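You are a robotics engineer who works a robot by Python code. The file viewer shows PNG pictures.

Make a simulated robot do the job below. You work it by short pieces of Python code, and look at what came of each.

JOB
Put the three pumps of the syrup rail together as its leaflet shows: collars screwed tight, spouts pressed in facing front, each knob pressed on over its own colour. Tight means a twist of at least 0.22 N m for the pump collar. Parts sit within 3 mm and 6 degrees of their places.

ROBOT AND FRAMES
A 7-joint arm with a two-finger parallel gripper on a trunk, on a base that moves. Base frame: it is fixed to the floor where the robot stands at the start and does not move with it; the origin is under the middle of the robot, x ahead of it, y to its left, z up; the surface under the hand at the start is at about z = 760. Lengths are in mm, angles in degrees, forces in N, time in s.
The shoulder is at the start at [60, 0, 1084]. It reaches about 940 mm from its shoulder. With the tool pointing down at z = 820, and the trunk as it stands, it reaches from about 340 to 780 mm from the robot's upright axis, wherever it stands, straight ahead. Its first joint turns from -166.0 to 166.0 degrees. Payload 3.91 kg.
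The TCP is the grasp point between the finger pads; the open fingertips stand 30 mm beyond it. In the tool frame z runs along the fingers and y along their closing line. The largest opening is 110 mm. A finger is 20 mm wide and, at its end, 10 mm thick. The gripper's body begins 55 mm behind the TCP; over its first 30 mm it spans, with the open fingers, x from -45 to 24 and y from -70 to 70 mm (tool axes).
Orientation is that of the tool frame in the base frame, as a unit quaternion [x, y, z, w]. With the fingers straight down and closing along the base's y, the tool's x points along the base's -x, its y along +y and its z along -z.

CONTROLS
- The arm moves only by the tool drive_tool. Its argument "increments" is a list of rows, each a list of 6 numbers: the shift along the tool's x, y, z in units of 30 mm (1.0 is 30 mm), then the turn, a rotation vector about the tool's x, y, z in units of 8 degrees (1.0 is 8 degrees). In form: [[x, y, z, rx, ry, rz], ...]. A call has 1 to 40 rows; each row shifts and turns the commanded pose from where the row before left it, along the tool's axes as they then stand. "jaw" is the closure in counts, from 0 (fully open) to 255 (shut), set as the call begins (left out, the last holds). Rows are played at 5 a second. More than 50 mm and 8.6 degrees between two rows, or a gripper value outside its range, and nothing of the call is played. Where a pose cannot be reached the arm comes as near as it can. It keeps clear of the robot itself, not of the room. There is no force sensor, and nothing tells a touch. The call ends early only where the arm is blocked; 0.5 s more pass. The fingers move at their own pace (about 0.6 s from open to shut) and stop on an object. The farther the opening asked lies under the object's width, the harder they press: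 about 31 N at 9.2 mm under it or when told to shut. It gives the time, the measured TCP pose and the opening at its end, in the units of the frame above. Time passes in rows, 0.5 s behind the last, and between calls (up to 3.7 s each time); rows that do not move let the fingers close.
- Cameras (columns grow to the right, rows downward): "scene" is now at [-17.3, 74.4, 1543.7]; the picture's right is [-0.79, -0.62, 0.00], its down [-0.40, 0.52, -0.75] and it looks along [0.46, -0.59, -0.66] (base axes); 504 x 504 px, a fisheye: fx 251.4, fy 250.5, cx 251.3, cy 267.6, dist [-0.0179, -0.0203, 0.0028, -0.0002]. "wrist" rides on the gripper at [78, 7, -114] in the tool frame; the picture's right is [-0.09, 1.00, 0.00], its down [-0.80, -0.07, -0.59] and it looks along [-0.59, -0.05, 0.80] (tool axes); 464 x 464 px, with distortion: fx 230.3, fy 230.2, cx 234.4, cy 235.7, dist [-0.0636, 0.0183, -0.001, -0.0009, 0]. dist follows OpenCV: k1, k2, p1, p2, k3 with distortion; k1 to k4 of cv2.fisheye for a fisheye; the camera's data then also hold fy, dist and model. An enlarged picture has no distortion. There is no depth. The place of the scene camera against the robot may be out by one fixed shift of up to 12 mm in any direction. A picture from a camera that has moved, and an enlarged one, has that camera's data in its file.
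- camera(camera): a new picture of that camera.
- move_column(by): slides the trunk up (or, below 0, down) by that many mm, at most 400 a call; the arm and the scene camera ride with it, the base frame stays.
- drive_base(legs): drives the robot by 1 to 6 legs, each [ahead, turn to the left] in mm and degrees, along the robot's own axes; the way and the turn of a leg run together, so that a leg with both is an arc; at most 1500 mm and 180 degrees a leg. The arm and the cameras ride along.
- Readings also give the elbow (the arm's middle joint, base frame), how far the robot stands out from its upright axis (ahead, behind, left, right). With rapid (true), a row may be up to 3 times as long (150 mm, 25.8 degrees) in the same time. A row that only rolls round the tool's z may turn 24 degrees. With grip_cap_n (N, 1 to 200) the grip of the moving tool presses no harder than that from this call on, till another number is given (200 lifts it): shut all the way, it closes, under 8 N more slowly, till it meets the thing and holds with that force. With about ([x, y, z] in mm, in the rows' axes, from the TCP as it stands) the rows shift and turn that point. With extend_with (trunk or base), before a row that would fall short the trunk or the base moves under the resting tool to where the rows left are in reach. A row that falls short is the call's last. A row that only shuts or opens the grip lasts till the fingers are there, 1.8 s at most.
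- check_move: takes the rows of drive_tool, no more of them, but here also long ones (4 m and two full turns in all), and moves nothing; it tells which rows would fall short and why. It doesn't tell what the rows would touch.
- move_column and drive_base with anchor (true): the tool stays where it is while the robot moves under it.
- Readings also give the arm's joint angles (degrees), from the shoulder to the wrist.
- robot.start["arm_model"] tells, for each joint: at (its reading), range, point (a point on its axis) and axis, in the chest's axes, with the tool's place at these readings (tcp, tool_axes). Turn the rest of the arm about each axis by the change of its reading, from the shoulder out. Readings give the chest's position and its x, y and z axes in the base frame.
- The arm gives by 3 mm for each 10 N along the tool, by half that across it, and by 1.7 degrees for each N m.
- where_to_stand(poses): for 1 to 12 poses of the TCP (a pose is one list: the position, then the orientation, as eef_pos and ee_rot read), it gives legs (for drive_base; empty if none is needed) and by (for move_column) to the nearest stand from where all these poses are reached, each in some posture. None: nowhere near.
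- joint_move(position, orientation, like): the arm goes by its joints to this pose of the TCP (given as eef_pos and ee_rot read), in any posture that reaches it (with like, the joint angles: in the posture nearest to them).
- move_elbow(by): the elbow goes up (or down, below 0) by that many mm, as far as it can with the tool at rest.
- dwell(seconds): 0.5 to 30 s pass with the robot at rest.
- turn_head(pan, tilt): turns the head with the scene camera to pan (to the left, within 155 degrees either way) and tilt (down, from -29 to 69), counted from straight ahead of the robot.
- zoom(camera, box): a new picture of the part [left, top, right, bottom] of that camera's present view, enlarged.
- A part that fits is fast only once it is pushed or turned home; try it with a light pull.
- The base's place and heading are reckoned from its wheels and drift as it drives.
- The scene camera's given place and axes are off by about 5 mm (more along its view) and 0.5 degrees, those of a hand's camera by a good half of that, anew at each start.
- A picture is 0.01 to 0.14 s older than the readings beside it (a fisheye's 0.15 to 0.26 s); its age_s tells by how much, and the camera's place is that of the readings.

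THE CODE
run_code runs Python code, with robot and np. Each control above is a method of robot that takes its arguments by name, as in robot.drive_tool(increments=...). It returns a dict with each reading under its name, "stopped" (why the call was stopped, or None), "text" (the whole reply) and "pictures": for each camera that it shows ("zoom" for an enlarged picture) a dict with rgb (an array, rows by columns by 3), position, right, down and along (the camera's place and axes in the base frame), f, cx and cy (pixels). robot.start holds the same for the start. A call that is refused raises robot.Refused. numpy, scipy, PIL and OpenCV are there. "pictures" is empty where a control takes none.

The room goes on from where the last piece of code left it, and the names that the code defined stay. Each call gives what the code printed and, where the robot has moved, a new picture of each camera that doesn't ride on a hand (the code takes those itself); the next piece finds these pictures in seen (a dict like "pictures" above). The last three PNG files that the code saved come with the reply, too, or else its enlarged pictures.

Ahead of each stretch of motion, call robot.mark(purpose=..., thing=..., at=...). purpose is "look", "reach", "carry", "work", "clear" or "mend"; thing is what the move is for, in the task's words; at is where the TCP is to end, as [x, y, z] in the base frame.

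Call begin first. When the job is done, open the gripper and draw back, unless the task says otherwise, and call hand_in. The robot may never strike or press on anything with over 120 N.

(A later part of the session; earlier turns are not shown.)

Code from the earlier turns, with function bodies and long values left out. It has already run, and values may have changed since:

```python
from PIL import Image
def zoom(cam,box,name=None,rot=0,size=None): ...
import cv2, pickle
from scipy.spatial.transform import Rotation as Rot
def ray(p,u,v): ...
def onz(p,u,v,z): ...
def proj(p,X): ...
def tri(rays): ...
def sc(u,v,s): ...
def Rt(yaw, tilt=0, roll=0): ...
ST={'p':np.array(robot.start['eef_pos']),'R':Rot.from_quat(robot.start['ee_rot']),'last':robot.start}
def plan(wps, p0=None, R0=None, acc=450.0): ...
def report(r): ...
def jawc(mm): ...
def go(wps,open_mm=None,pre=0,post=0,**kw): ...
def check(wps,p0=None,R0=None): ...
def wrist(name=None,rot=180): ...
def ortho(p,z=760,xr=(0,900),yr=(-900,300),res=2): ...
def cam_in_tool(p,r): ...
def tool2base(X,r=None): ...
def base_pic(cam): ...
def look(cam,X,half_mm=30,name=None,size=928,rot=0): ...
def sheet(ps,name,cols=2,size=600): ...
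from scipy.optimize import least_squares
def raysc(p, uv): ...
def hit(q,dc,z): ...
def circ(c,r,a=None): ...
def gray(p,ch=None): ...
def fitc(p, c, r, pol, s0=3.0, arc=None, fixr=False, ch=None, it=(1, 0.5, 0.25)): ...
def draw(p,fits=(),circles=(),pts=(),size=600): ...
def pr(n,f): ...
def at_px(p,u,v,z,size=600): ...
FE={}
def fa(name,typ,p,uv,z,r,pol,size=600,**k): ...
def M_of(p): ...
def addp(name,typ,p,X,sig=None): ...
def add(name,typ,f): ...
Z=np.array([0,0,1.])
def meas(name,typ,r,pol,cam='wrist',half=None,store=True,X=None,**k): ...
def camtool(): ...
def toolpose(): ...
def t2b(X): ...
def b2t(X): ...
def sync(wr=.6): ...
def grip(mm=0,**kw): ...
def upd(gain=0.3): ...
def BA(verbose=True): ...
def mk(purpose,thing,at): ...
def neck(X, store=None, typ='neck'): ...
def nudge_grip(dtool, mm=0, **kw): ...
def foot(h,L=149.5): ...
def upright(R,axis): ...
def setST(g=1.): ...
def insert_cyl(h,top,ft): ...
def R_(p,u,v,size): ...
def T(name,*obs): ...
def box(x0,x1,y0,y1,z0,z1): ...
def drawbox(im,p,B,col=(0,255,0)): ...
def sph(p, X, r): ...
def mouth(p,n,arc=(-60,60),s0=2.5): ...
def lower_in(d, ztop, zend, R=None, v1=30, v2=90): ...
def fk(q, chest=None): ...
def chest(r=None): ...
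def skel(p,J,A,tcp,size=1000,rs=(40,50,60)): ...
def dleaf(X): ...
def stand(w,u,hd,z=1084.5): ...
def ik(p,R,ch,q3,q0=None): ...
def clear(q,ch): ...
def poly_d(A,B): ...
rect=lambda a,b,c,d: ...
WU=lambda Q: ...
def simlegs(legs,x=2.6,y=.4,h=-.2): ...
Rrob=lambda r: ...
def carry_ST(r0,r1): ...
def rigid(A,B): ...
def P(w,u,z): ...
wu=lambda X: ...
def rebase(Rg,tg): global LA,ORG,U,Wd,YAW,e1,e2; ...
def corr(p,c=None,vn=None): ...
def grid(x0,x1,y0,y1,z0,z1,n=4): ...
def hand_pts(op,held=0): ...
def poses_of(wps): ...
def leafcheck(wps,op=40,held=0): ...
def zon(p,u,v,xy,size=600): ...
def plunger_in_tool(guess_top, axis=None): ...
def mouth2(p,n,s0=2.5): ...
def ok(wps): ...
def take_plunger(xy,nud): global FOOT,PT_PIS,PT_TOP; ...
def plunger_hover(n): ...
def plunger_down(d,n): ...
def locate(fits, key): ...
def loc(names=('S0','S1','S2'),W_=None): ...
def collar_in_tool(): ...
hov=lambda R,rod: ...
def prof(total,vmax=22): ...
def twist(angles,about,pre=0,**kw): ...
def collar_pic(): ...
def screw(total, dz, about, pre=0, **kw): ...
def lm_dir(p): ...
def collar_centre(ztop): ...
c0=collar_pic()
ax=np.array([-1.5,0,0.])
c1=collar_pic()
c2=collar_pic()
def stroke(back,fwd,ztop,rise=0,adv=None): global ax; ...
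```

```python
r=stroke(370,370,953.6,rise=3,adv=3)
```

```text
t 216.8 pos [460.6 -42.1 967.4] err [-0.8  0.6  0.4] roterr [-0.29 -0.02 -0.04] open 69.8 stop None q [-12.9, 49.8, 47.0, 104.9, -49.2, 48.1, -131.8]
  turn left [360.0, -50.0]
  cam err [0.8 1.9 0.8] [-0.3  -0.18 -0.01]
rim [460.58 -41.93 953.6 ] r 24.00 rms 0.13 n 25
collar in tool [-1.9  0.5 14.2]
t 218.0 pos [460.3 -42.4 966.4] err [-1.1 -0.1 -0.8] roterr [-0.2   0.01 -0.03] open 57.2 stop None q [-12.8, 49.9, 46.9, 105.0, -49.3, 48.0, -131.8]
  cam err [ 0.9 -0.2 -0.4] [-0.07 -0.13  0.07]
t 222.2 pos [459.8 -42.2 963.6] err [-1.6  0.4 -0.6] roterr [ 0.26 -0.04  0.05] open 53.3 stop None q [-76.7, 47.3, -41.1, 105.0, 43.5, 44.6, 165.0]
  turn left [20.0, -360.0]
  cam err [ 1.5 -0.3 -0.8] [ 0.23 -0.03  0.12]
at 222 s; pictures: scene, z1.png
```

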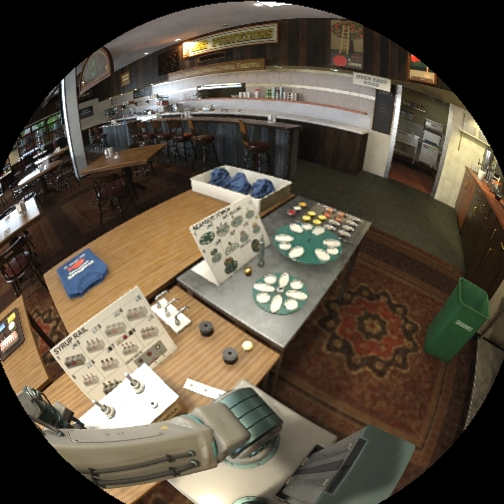

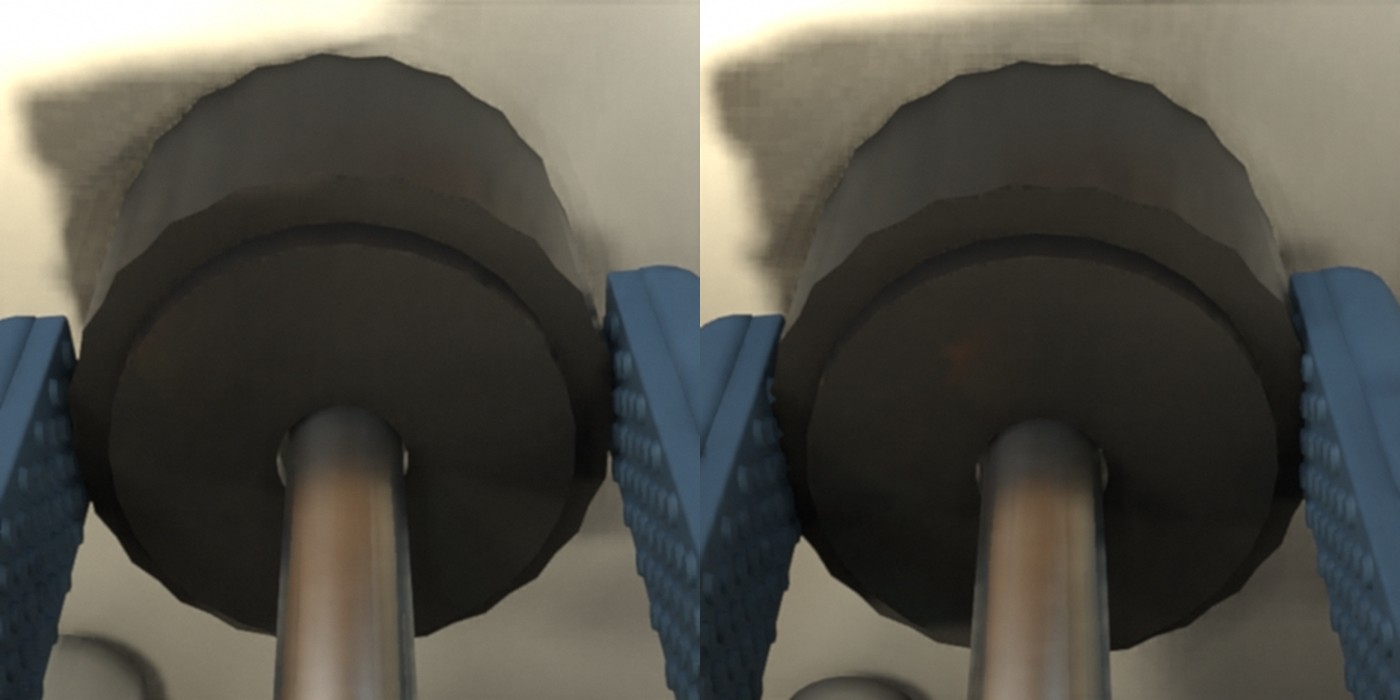

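```python
def yaw_meas():
    p=base_pic('wrist'); t,M=camtool(); R=Rot.from_matrix(M_of(p)@M.T); return np.degrees((R*ST['R'].inv()).as_rotvec())[2]
y0=yaw_meas(); Wa=base_pic('wrist'); ca=collar_pic()
r=twist([4,4],ax); y1=yaw_meas(); Wb=base_pic('wrist'); cb=collar_pic()
r=grip(70); y2=yaw_meas(); Wc=base_pic('wrist'); cc=collar_pic()
print('lag',y0,y1,y2,'torque',(y1-y2)/1.7)
def img_rot(A,B):
    # turn of the hand about its z between two wrist pictures, from the static background
    ga,gb=[cv2.cvtColor(x['rgb'],cv2.COLOR_RGB2GRAY) for x in(A,B)]
    m=np.zeros_like(ga); m[5:230,5:460]=255; m[140:,120:350]=0
    p0=cv2.goodFeaturesToTrack(ga,150,.01,6,mask=m); p1,st,_=cv2.calcOpticalFlowPyrLK(ga,gb,p0,None,winSize=(21,21),maxLevel=3)
    a=raysc(A,p0[st[:,0]>0,0].astype(float)); b=raysc(B,p1[st[:,0]>0,0].astype(float)); t,M=camtool(); a=a@M.T; b=b@M.T
    dist=(toolpose()[0][2]+114-800)/a[:,2]; X=t+a*dist[:,None]
    def f(x):
        Y=Rot.from_rotvec(np.radians(x[3:])).inv().apply(X-x[:3])-t; return np.r_[((Y/np.linalg.norm(Y,axis=1)[:,None])-b).ravel()*230,x[:3]*.3,x[3:5]*2]
    s=least_squares(f,np.zeros(6),loss='cauchy',f_scale=.1); return s.x,len(a)
print(img_rot(Wb,Wc))
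sheet([ca,cb,cc],'z1.png',3,600)
```

```text
t 223.2 pos [459.5 -42.4 963.6] err [-2.   0.5 -0.6] roterr [ 0.14 -0.05  1.17] open 55.4 stop None q [-79.6, 49.3, -45.6, 105.0, 47.8, 46.9, 168.9]
t 223.8 pos [460.9 -44.  964.1] err [-0.6 -1.1 -0.1] roterr [ 0.03 -0.05  0.14] open 70.2 stop None q [-79.6, 49.4, -45.7, 105.0, 48.0, 47.0, 169.6]
lag 0.12204977805854145 1.0903193966105151 0.2124255603398283 torque 0.516408138982757
(array([ 0.3,  0.2,  1.8, -0.4, -0. ,  0.9]), 103)
at 224 s; pictures: scene, z1.png
```

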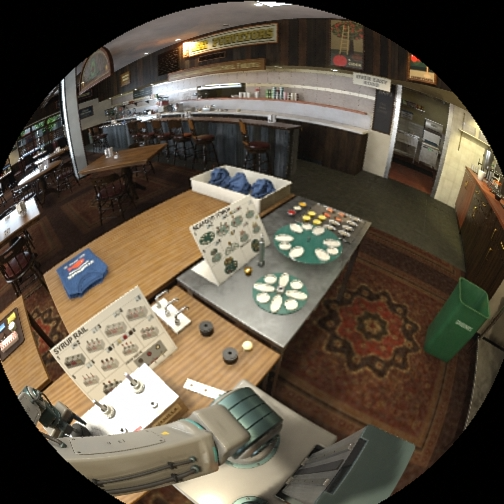

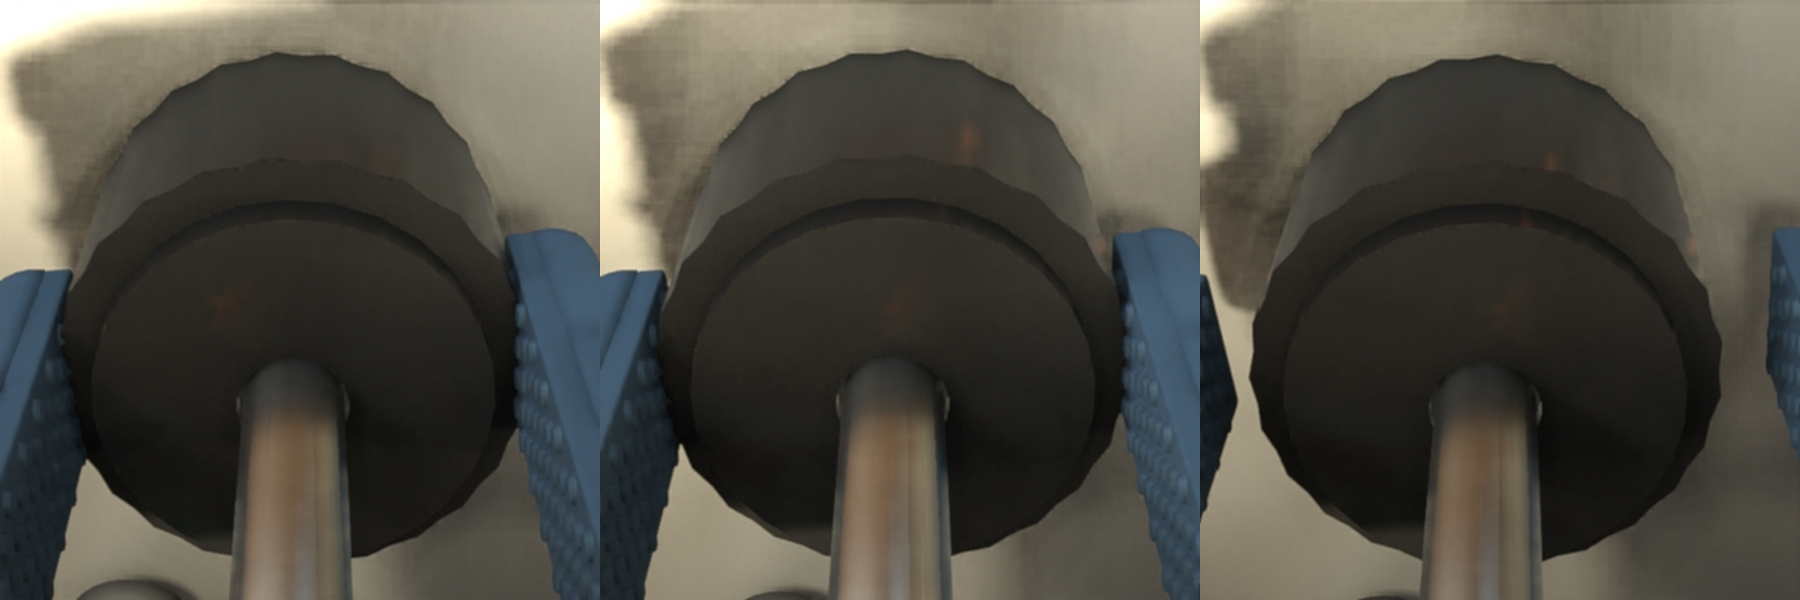

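```python
W=upd(.5)
k=FE['k2'].copy(); mk('reach','pump collar',k+6*Z); Rk=Rt(0)
wp=[(np.r_[ST['p'][:2],1075],Rt(-165),200,25),(P(480,200,1075),Rt(-95),230,80),(np.r_[k[:2],960],Rt(-15),230,70),(k+45*Z,Rk,180,5),(k+7*Z,Rk,70)]
assert leafcheck(wp,74)>25; ok(wp)
r=go(wp,open_mm=74); W=upd(); Image.fromarray(W['rgb']).resize((928,928),Image.LANCZOS).save('w.png')
f=meas('k2','colhole',6.55,1,store=False,s0=3.5); kt=b2t(f['c']); print(kt)
look('scene',FE['H0']+20*Z,30,'z1.png');
```

```text
cam err [ 1.  -0.1  0.6] [0.11 0.1  0.21]
hand to leaflet 87 at [526.9 532.  807.6] rows 29
29 every row is in reach
t 230.0 pos [ 328.3 -670.6  807.8] err [-3.   0.7  0.2] roterr [-0.11  0.11 -0.34] open 74.2 stop None q [27.1, 59.1, -6.9, 100.4, 16.2, 21.4, -64.4]
  cam err [-2.8 -0.6  0.1] [-0.09 -0.02 -0.24]
k2 [ 330.74 -672.07  800.58] r 6.62 rms 0.02 n 72
[-2.2 -0.1  7.1]
at 230 s; pictures: scene, w.png, z1.png
```

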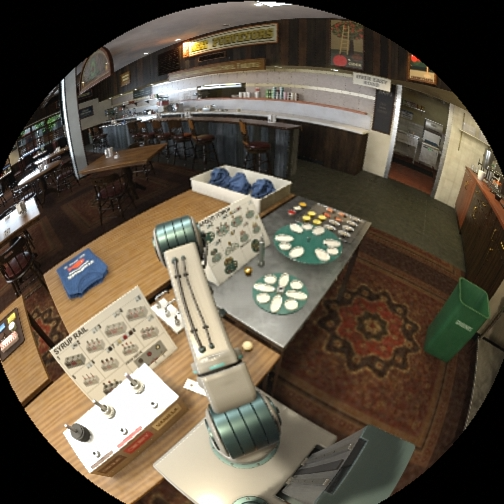

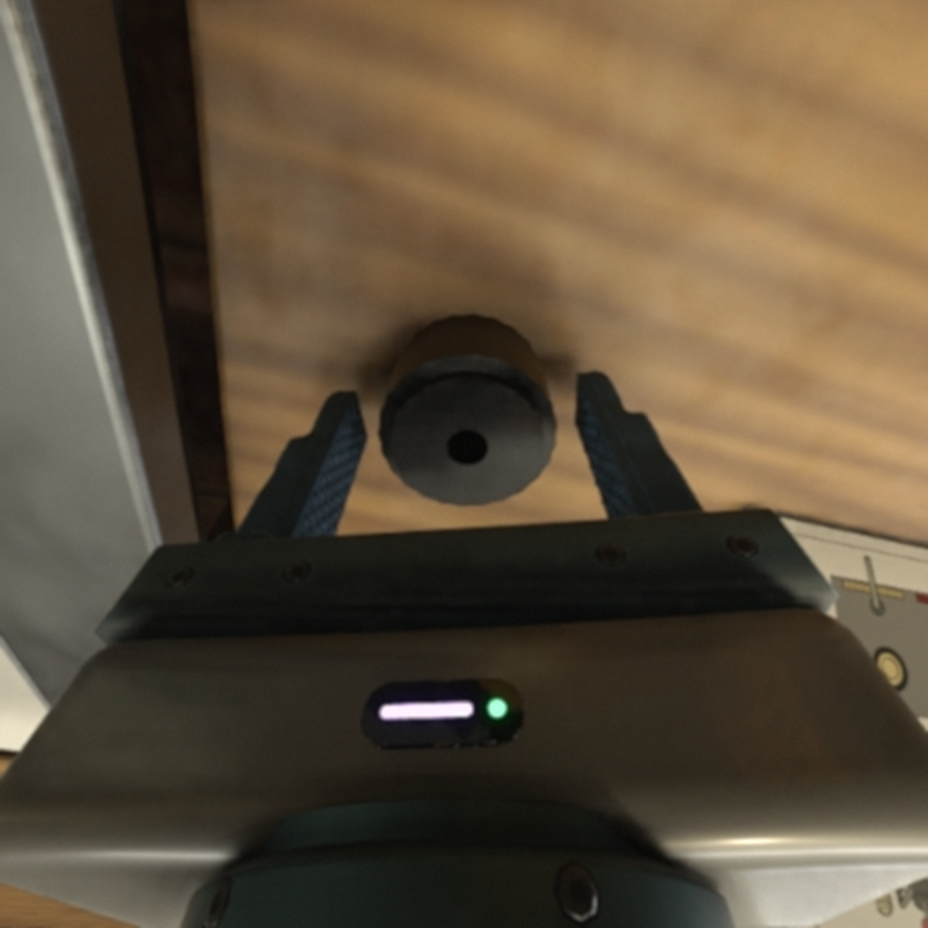

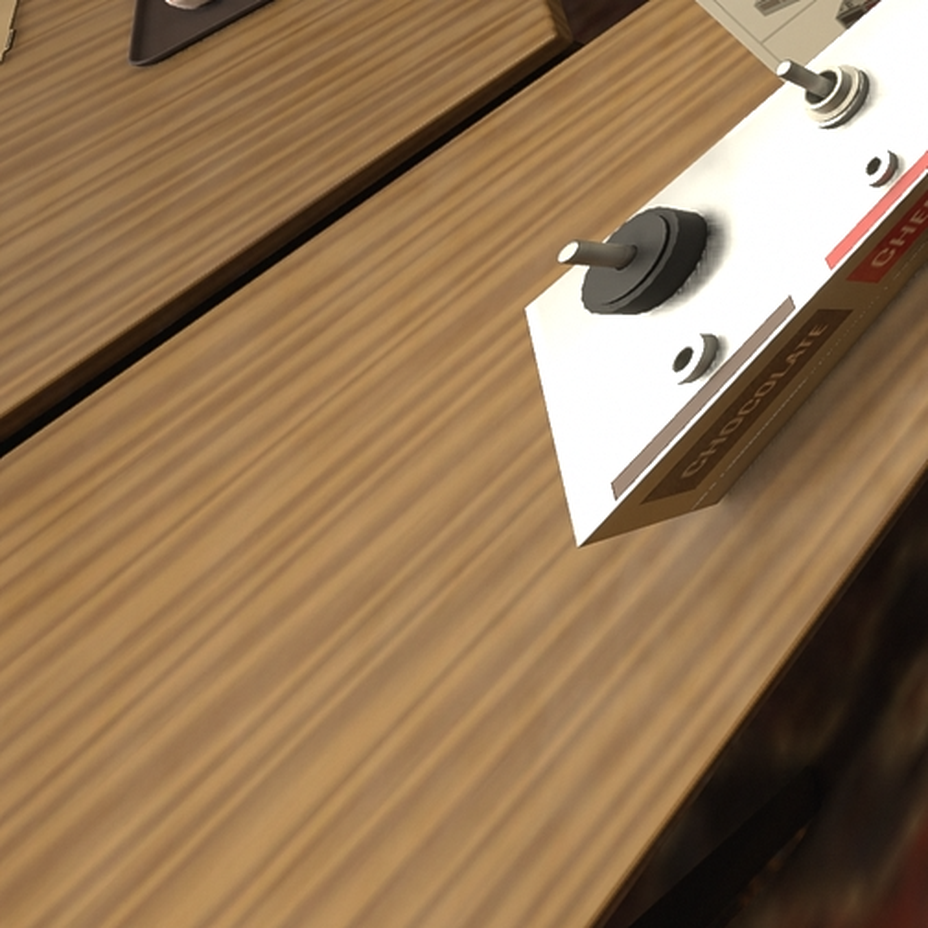

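```python
r=nudge_grip([-2.0,0,0],mm=0); W=upd(.5)
KT=collar_in_tool(); print(KT)
rod=FE['R1'].copy(); Rq=Rt(195)
tg=hov(Rq,rod); mk('carry','pump collar',tg-93*Z)
wp=[(ST['p']+120*Z,Rt(20),200,60),(P(500,330,1090),Rt(100),220,80),(tg+28*Z,Rt(185),200,18),(tg,Rq,70)]
assert leafcheck(wp,58,47)>20; ok(wp)
r=go(wp); W=upd(); Image.fromarray(W['rgb']).resize((928,928),Image.LANCZOS).save('w.png'); print(r.get("joints allow a turn about the tool's z of"))
def collar_hover(i,nb):
    n=np.r_[FE['N%d'%i][:2],945.7]; h=FE['H%d'%i]
    pa=look('wrist',n-8*Z,28)
    fr=fitc(pa,h-14.3*Z,23,1,3,arc=(-70,70),fixr=True); pr('ring base',fr); o1=fr['c']-h
    fo=fitc(pa,n+[o1[0],o1[1],-.6],12.25,1,1.5,arc=(-45,45),fixr=True); pr('neck',fo); o2=fo['c']-n
    ims=[draw(pa,[fr,fo])]; print('ring off',o1[:2],'neck off',o2[:2])
    for j in nb:
        pb=look('wrist',FE['R%d'%j]-20*Z,40); ims.append(draw(pb,circles=[(FE['R%d'%j]+[o1[0],o1[1],0],4.3),(FE['N%d'%j]+[o1[0],o1[1],0],12.25)]))
    sheet(ims,'z1.png',len(ims)); print('collar hole - rod',t2b(KT)-FE['R%d'%i],'rod-H',FE['R%d'%i]-h); return o1,o2
o1,o2=collar_hover(1,[0,2])
```

```text
t 230.9 pos [ 329.3 -671.4  807.8] err [-3.1 -0.1  0.2] roterr [-0.08  0.1  -0.26] open 58.2 stop None q [26.9, 59.2, -6.9, 100.3, 16.2, 21.5, -64.2]
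  cam err [-1.9  1.6 -0.4] [-0.06 -0.01 -0.15]
hole [ 330.82 -669.79  800.6 ] r 6.59 rms 0.04 n 72
[-0.2 -0.1  6.6]
hand to leaflet 89 at [526.7 531.7 813.5] rows 31
31 every row is in reach
t 237.8 pos [ 417.4 -173.3 1062.3] err [-1.6 -0.9  0.1] roterr [-0.11 -0.01  0.17] open 57.4 stop None q [0.3, 24.0, 40.1, 120.0, -22.4, 43.6, -160.0]
  cam err [-0.7 -0.1  0.3] [-0.08  0.1   0.12]
[360.0, -50.0]
ring base [ 416.8  -170.58  908.16] r 23.00 rms 0.04 n 28
neck [ 418.64 -171.65  945.1 ] r 12.25 rms 0.08 n 13
ring off [-1.1  0.4] neck off [-0.8  0.2]
collar hole - rod [-0.7 -0.1 46.6] rod-H [ 0.8 -1.5 86.8]
at 238 s; pictures: scene, w.png, z1.png
```

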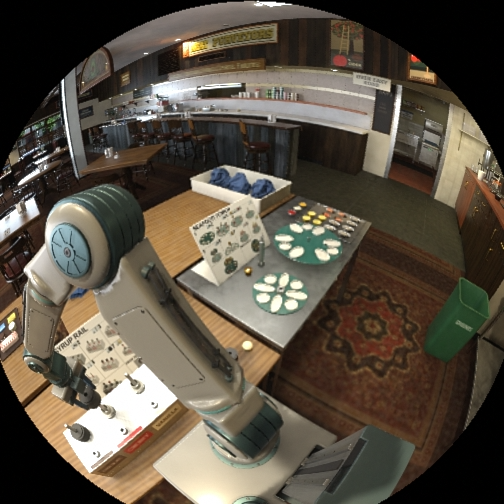

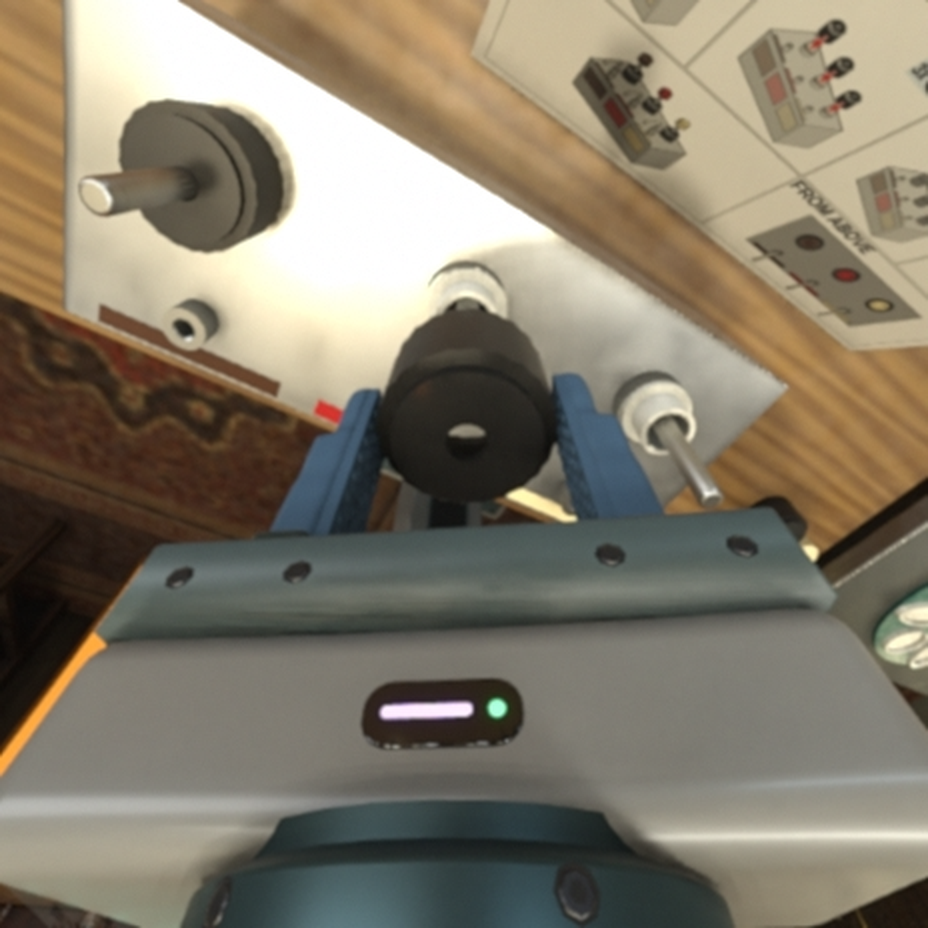

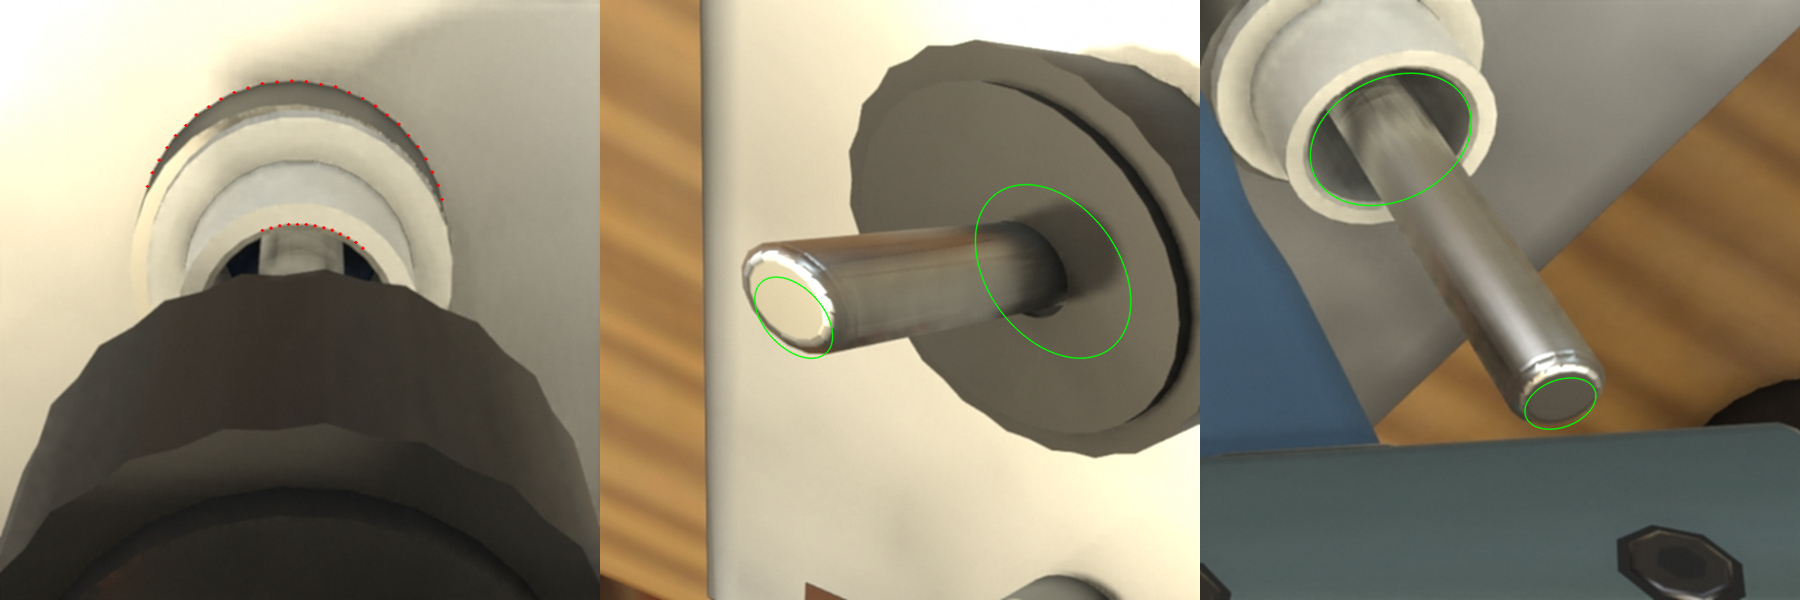

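```python
def collar_down(i,off):
    off=np.r_[off[:2],0]; c=t2b(KT); d1=FE['R%d'%i]+off-c; d1[2]=0; d2=FE['H%d'%i]+off-t2b(KT+[0,0,39]); d2[2]=0; print(d1,d2)
    ST['p'][2]=.5*(toolpose()[0][2]+ST['last']['eef_pos'][2]); p0=ST['p'].copy(); zc=922.1+39.3+KT[2]
    at=lambda d,z:np.r_[(p0+d)[:2],z]; zr=1009.3+KT[2]
    r=go([(at(d1,p0[2]-12),None,60,3),(at(d1,zr+9),None,70),(at(d1,zr-3),None,30),(at(d2,zc+12),None,70,2),(at(d2,zc-2.5),None,20)]); W=upd(0)
    print('rest z expected',zc); return r
r=collar_down(1,np.array([-.6,.4]))
c0=collar_pic(); sheet([c0,look('scene',FE['H1'],30)],'z1.png',2,600)
```

```text
[0.1 0.5 0. ] [-0.6  2.   0. ]
t 240.3 pos [ 417.7 -170.1  968.9] err [-0.3  0.5  3.4] roterr [-0.1   0.09  0.13] open 57.6 stop None q [-8.1, 34.8, 30.9, 122.3, -34.1, 31.7, -149.7]
  cam err [ 1.7 -0.3  2.8] [-0.09  0.16  0.15]
rest z expected 968.0118423905602
at 240 s; pictures: scene, z1.png
```

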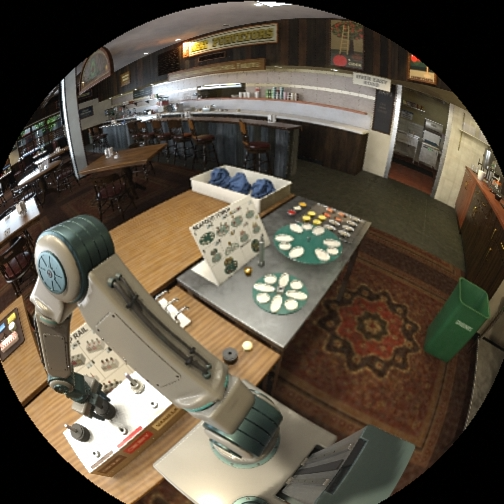

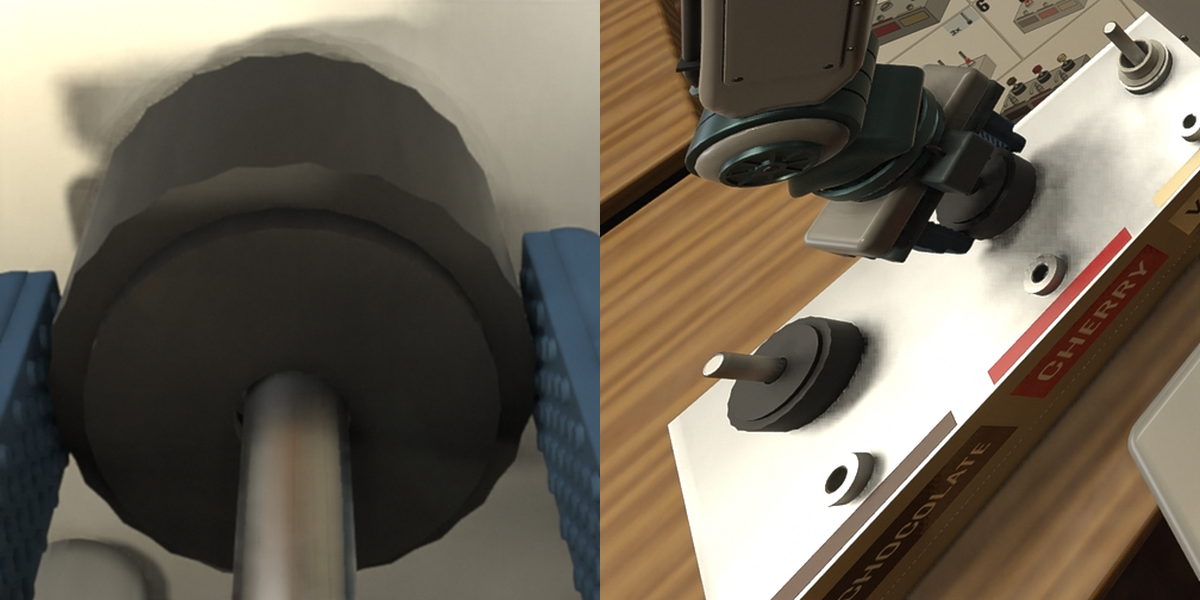

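```python
def can_turn(total):
    r=robot.check_move(increments=[[0,0,0,0,0,float(a/8)] for a in prof(total)]); print(total,r['text']); return 'every row' in r['text']
mk('work','pump collar',FE['H1']+42*Z)
ax=np.array([KT[0],KT[1],0.])
tot=390
while not can_turn(tot+8): tot-=10
r=screw(tot,1.0,ax); W=upd(0); c1=collar_pic(); TURN=tot
sheet([c0,c1],'z1.png',2,600)
```

```text
398 every row is in reach
t 244.5 pos [ 417.6 -170.9  965.3] err [-0.4 -0.2  0.8] roterr [ 0.01 -0.13  0.02] open 57.6 stop None q [-80.8, 50.2, -60.2, 122.6, 63.5, 48.1, 155.6]
  turn left [20.0, -360.0]
  cam err [ 0.1 -0.2  0.2] [-0.01 -0.13 -0.09]
at 244 s; pictures: scene, z1.png
```

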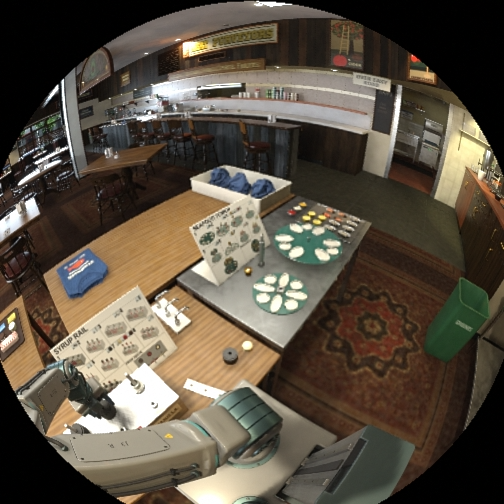

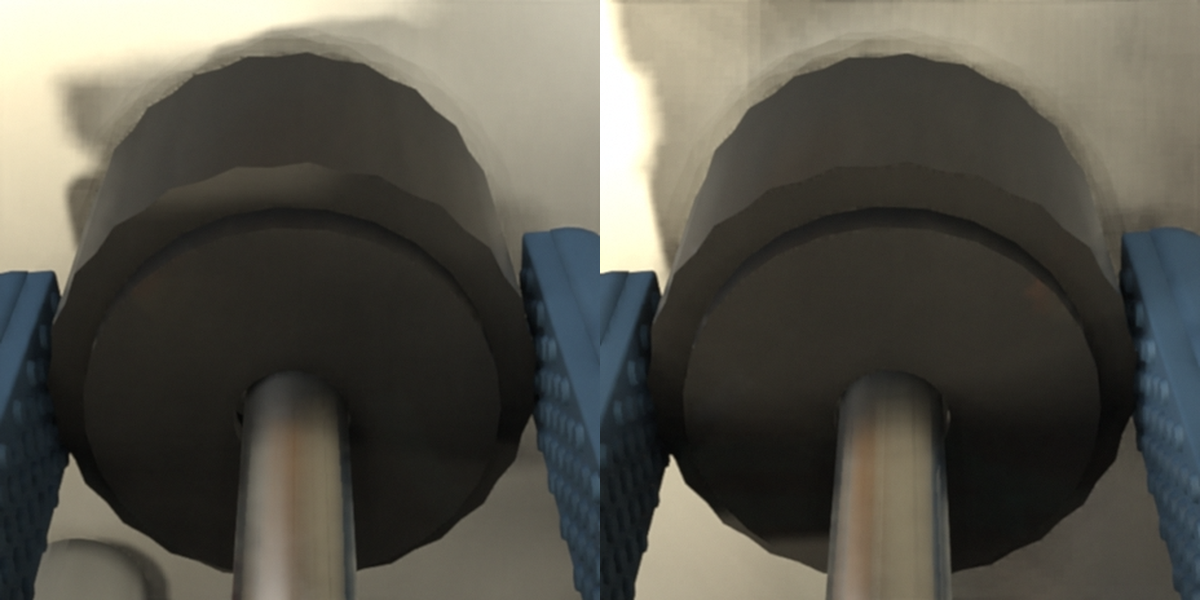

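```python
r=stroke(385,385,958.1,rise=4,adv=3.2); TURN+=385
```

```text
t 249.3 pos [ 418.5 -170.8  968. ] err [ 0.5 -0.2 -0.5] roterr [-0.1   0.09  0.17] open 69.3 stop None q [-10.0, 33.9, 28.4, 122.4, -31.4, 31.0, -147.3]
  turn left [360.0, -50.0]
  cam err [1.4 0.4 1.3] [-0.23  0.07  0.22]
rim [ 417.99 -170.14  958.1 ] r 24.00 rms 0.19 n 25
collar in tool [-1.4 -0.3 11.8]
t 250.5 pos [ 418.  -170.7  968.3] err [-0.3 -0.2 -0.3] roterr [-0.05  0.07  0.11] open 54.5 stop None q [-10.0, 33.9, 28.4, 122.4, -31.3, 31.0, -147.3]
  cam err [0.7 0.6 1.5] [-0.21  0.07  0.12]
t 254.7 pos [ 418.  -170.7  966.2] err [-0.3  0.3  0.8] roterr [ 0.28 -0.29 -0.03] open 53.4 stop None q [-81.3, 50.8, -61.1, 122.6, 64.4, 49.0, 154.8]
  turn left [20.0, -360.0]
  cam err [ 0.6 -0.5  0.6] [ 0.29 -0.2   0.  ]
at 255 s; pictures: scene, z1.png
```

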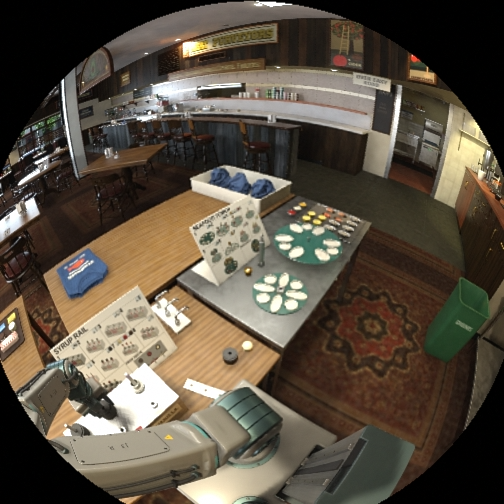

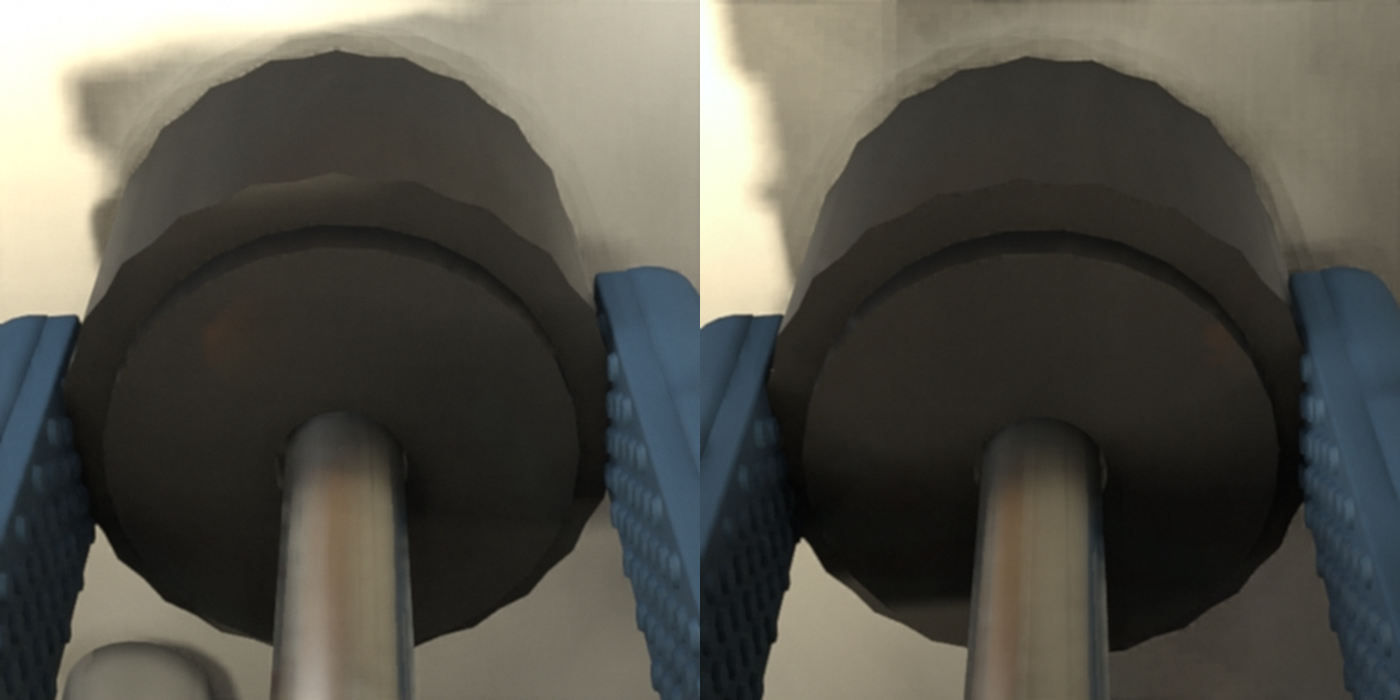

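```python
import inspect
print(can_turn(-360))
mk('work','collar on the cherry pump',ST['p'])
r=stroke(358,365,955,rise=3,adv=2.5); TURN+=365
print(ST['p'],r['eef_pos'])
```

```text
-360 every row is in reach
True
t 259.4 pos [ 418.6 -170.7  968. ] err [ 0.3  0.3 -0.4] roterr [-0.05 -0.13  0.35] open 70.1 stop None q [-15.9, 32.6, 21.2, 122.5, -24.2, 28.9, -126.8]
  turn left [360.0, -80.0]
  cam err [ 2.  -0.5  0.3] [-0.07 -0.16  0.25]
rim [ 418.98 -171.45  955.  ] r 24.00 rms 0.05 n 24
collar in tool [-1.3  0.2 13.8]
t 260.8 pos [ 418.2 -171.   967.7] err [-0.4  0.1 -0.7] roterr [-0.03 -0.09 -0.21] open 53.1 stop None q [-16.0, 32.6, 21.1, 122.5, -24.1, 28.9, -126.5]
  cam err [0.3 0.2 0.3] [-0.08 -0.01 -0.26]
t 265.0 pos [ 417.  -170.1  965.8] err [-1.6  1.1 -0.1] roterr [0.12 0.12 0.94] open 55.7 stop None q [-81.8, 51.6, -61.9, 122.6, 64.9, 49.9, 160.6]
  turn left [10.0, -360.0]
  cam err [-0.3 -0.1  1. ] [0.11 0.09 0.94]
[ 418.6 -171.2  965.9] [417.0, -170.1, 965.8]
at 265 s; pictures: scene, z1.png
```

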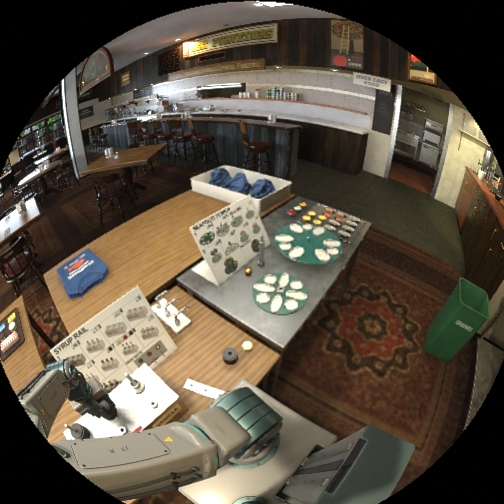

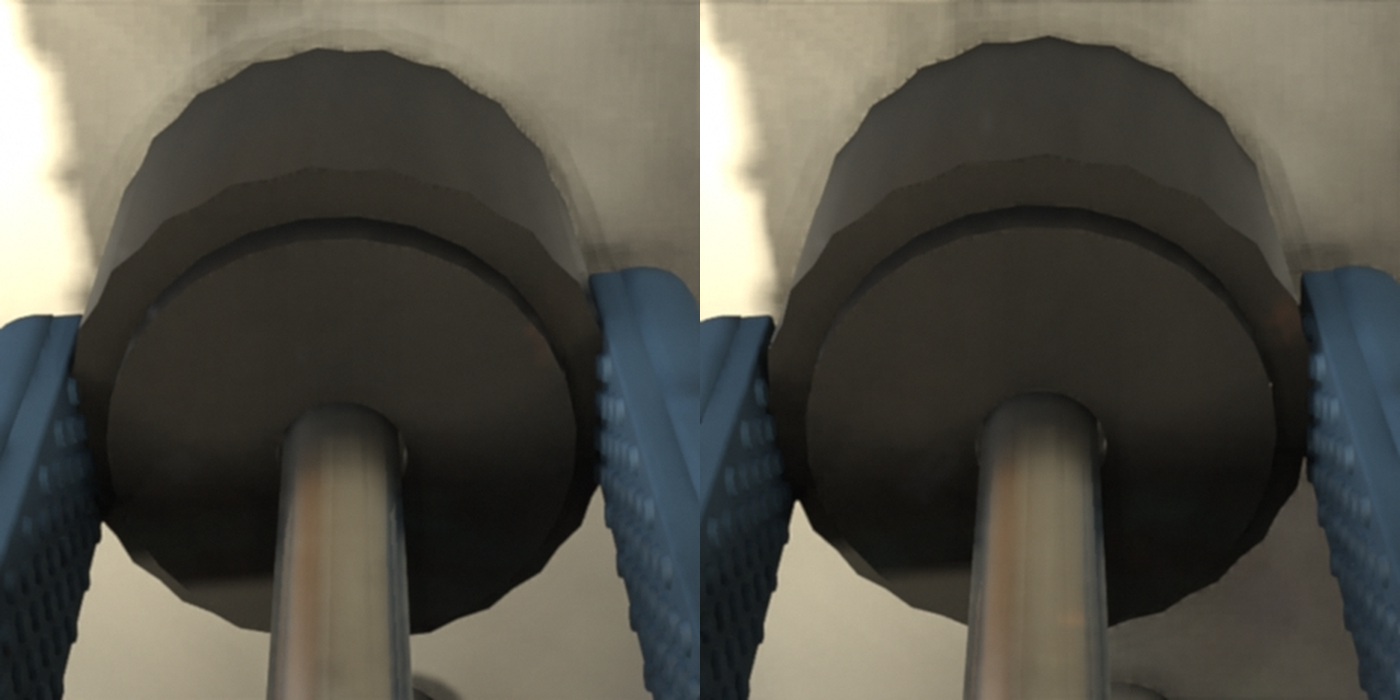

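```python
c0=collar_pic(); y0=yaw_meas(); r=twist([3,3],ax); y1=yaw_meas(); c1=collar_pic(); r=grip(70); y2=yaw_meas(); c2=collar_pic()
print(y0,y1,y2,'torque',(y1-y2)/1.7)
sheet([c0,c1,c2],'z1.png',3,520)
W=upd(0.3)
p,f,kt=collar_centre(953.5); print(kt)
```

```text
t 266.0 pos [ 417.9 -171.7  966.3] err [-0.6 -0.4  0.4] roterr [0.12 0.12 0.87] open 56.9 stop None q [-82.6, 52.7, -63.3, 122.5, 65.8, 51.3, 166.0]
t 266.6 pos [ 415.8 -172.3  965.2] err [-2.7 -1.  -0.7] roterr [ 0.26  0.2  -0.32] open 69.8 stop None q [-82.7, 52.7, -63.4, 122.6, 66.0, 51.3, 166.8]
0.9433863545961982 0.8335942527771979 -0.15197723905296842 torque 0.5797479363706861
  cam err [ 1.6 -0.8 -0.8] [ 0.22  0.01 -0.15]
rim [ 420.58 -171.62  953.5 ] r 24.00 rms 0.10 n 25
[ 0.2 -0.6 11.6]
at 267 s; pictures: scene, z1.png
```

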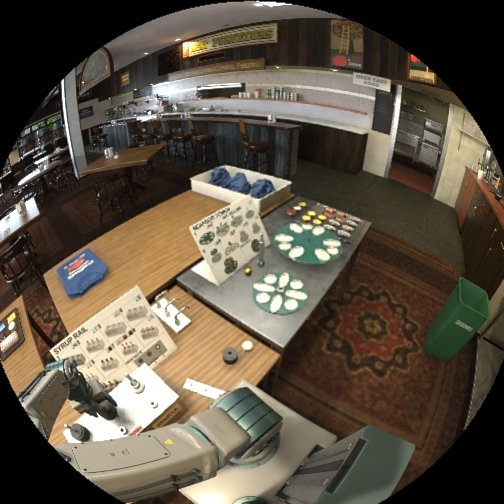

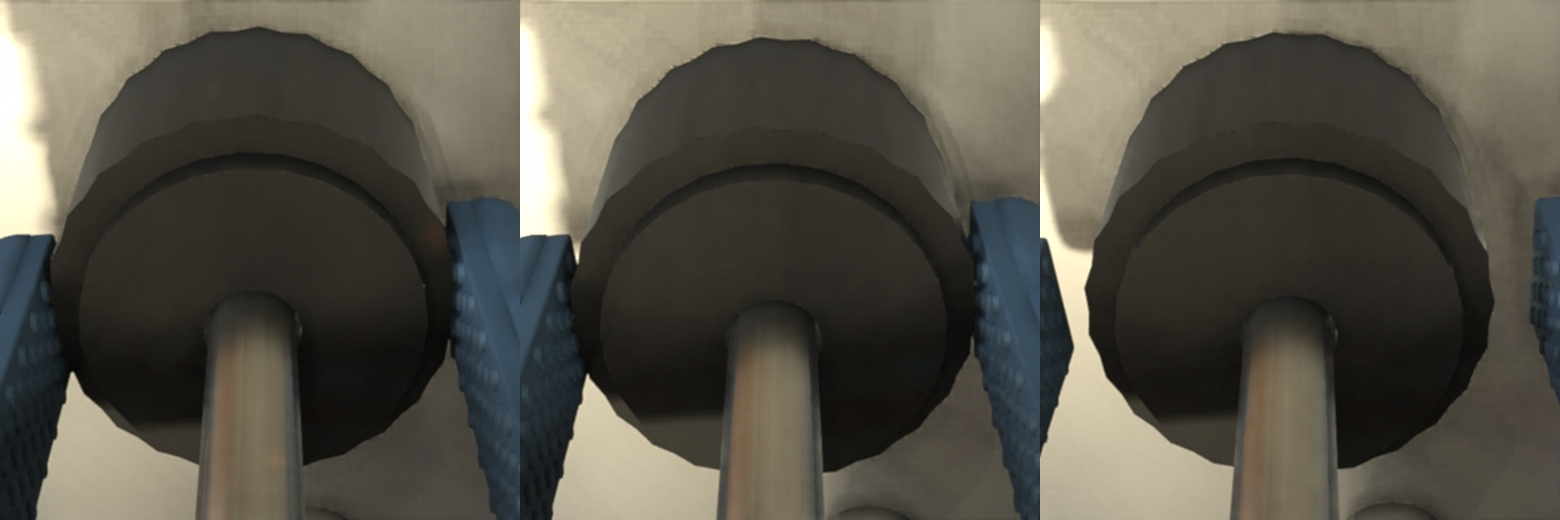

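```python
print(KT, wu(FE['k1']))
```

```text
[-0.2 -0.1  6.6] [368.5 497.5 800.6]
at 267 s; pictures: none, as the robot has not moved
```

```python
k=FE['k1']; p0=ST['p'].copy()
yn=np.degrees(np.arctan2(*ST['R'].apply([-1,0,0])[[1,0]])); print(yn)
y0=yn-360
wps=[(np.r_[p0[:2],1072],Rt(y0+12),200,25),(P(410,230,1068),Rt(y0+95),260,60),(np.r_[k[:2]+[15,30],930],Rt(-18),260,60),(k+45*Z,Rt(0),200,10),(k+7*Z,Rt(0),110)]
leafcheck(wps,74); ok(wps)
for p,R in poses_of(wps)[::3]: print(wu(p), round(np.degrees(np.arctan2(*R.apply([-1,0,0])[[1,0]]))))
```

```text
152.120973155675
hand to leaflet 164 at [453.6  30.1 971.6] rows 28
28 every row is in reach
[453.6  30.1 971.6] 153
[ 453.6   30.1 1007. ] 157
[ 452.4   35.6 1057.8] 165
[ 446.6   62.1 1071.4] 177
[ 439.4   95.3 1070.7] -169
[ 432.1  128.6 1070. ] -155
[ 424.9  161.8 1069.4] -141
[ 417.7  195.1 1067.5] -127
[ 411.1  228.7 1060.3] -114
[ 405.   262.4 1047.8] -100
[ 399.6  296.5 1028.8] -86
[ 394.3  330.6 1008.7] -72
[388.9 364.7 988.7] -58
[383.6 398.8 968.6] -45
[378.3 432.8 947.5] -31
[373.7 462.3 920.8] -18
[370.5 483.6 880.6] -8
[368.5 497.3 840.1] 0
[368.5 497.5 813. ] 0
at 267 s; pictures: scene
```

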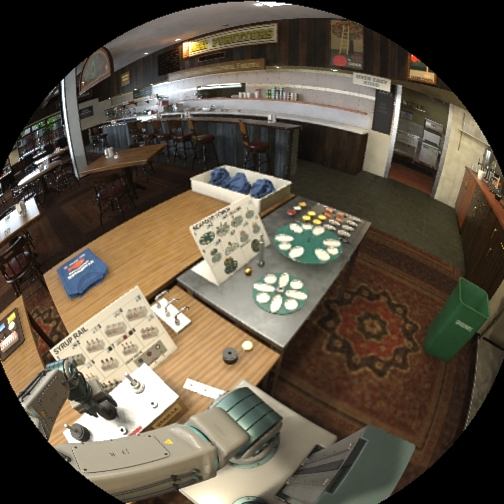

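```python
mk('reach','collar for the vanilla pump',k+7*Z)
r=go(wps,open_mm=74); W=upd(0.3)
f=meas('k1','colhole',6.55,1,store=False,s0=3.5); print(b2t(f['c']))
p=look('wrist',k,50)
sheet([draw(f['p'] if 'p' in f else p,[f]),draw(p,[f])],'z1.png',2,600)
```

```text
Traceback (most recent call last):
  File "code117", line 2, in <module>
    r=go(wps,open_mm=74); W=upd(0.3)
  File "code5", line 50, in go
    r=robot.drive_tool(increments=rows,**kw)
Refused: row 5 steps farther than a row can; nothing moved
at 267 s; pictures: scene
```

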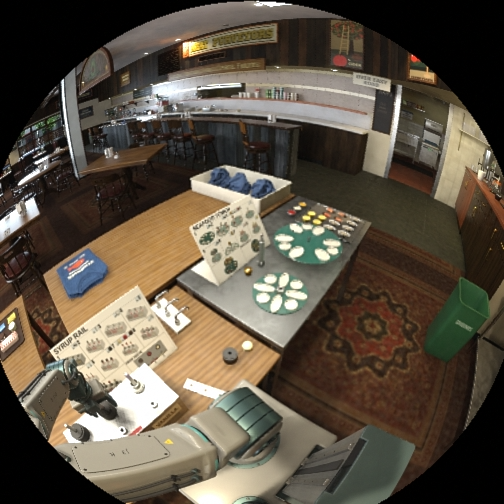

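```python
wps=[(w[0],w[1],min(w[2],235))+tuple(w[3:]) for w in wps]; ok(wps)
mk('reach','collar for the vanilla pump',k+7*Z)
r=go(wps,open_mm=74); W=upd(0.3)
f=meas('k1','colhole',6.55,1,store=False,s0=3.5); print(b2t(f['c']))
p=look('wrist',k,50)
sheet([draw(p,[f])],'z1.png',1,700)
```

```text
30 every row is in reach
t 273.0 pos [ 190.3 -589.1  807.5] err [-1.2 -0.1 -0.1] roterr [ 0.23  0.11 -0.34] open 74.1 stop None q [41.8, 52.5, 0.3, 127.9, 18.9, -0.3, -79.1]
  cam err [-1.5 -0.7 -0.5] [ 0.23  0.01 -0.29]
k1 [ 189.9  -589.21  800.58] r 6.60 rms 0.02 n 72
[0.1 0.4 6.5]
at 273 s; pictures: scene, z1.png
```

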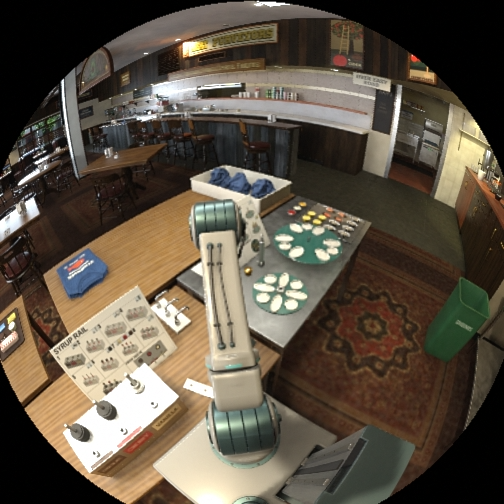

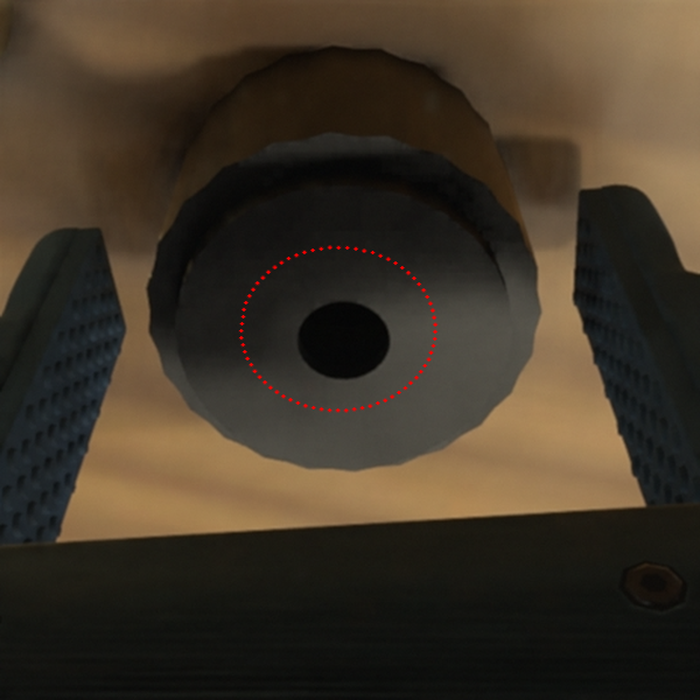

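```python
r=grip(0); W=upd(0); KT=collar_in_tool(); print(KT)
Rq=Rt(185); tgt=hov(Rq,FE['R2']); print(tgt,wu(tgt))
p0=ST['p'].copy()
wps=[(p0+70*Z,Rt(8),200,30),(P(400,380,1010),Rt(85),235,60),(P(440,225,1088),Rt(155),235,30),(np.r_[tgt[:2],1085],Rq,200,14),(tgt,Rq,80)]
leafcheck(wps,56,46); ok(wps)
for p,R in poses_of(wps)[::3]: print(wu(p), round(np.degrees(np.arctan2(*R.apply([-1,0,0])[[1,0]]))))
```

```text
t 274.4 pos [ 190.6 -590.7  808.5] err [-0.5 -1.6  1. ] roterr [ 0.05  0.1  -0.13] open 57.3 stop None q [41.8, 52.4, 0.2, 128.0, 18.8, -0.3, -79.1]
  cam err [-0.3 -0.3  1. ] [ 0.04 -0.12 -0.22]
hole [ 191.42 -589.52  800.6 ] r 6.64 rms 0.02 n 72
[-0.5 -0.1  7.9]
[ 377.1 -299.6 1063.5] [ 454.4  164.7 1063.5]
hand to leaflet 191 at [387.9 424.8 959.6] rows 27
27 every row is in reach
[368.1 497.8 813.2] 1
[368.1 497.8 847.1] 4
[371.2 486.3 887.2] 15
[376.1 468.3 910.6] 27
[381.1 449.7 931.6] 39
[386.2 431.  952.6] 52
[391.3 412.1 973.4] 64
[396.7 391.9 993. ] 76
[ 402.6  369.6 1010.7] 88
[ 408.9  345.3 1026.7] 100
[ 415.8  318.8 1040.8] 113
[ 422.7  291.8 1054.4] 125
[ 429.7  264.8 1068. ] 137
[ 436.6  238.  1080.5] 149
[ 442.4  214.6 1085.7] 160
[ 447.6  193.4 1086.4] 171
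[ 452.1  174.3 1084.8] -180
[ 454.4  164.7 1073.6] -175
at 274 s; pictures: scene, 578_zoom.png
```

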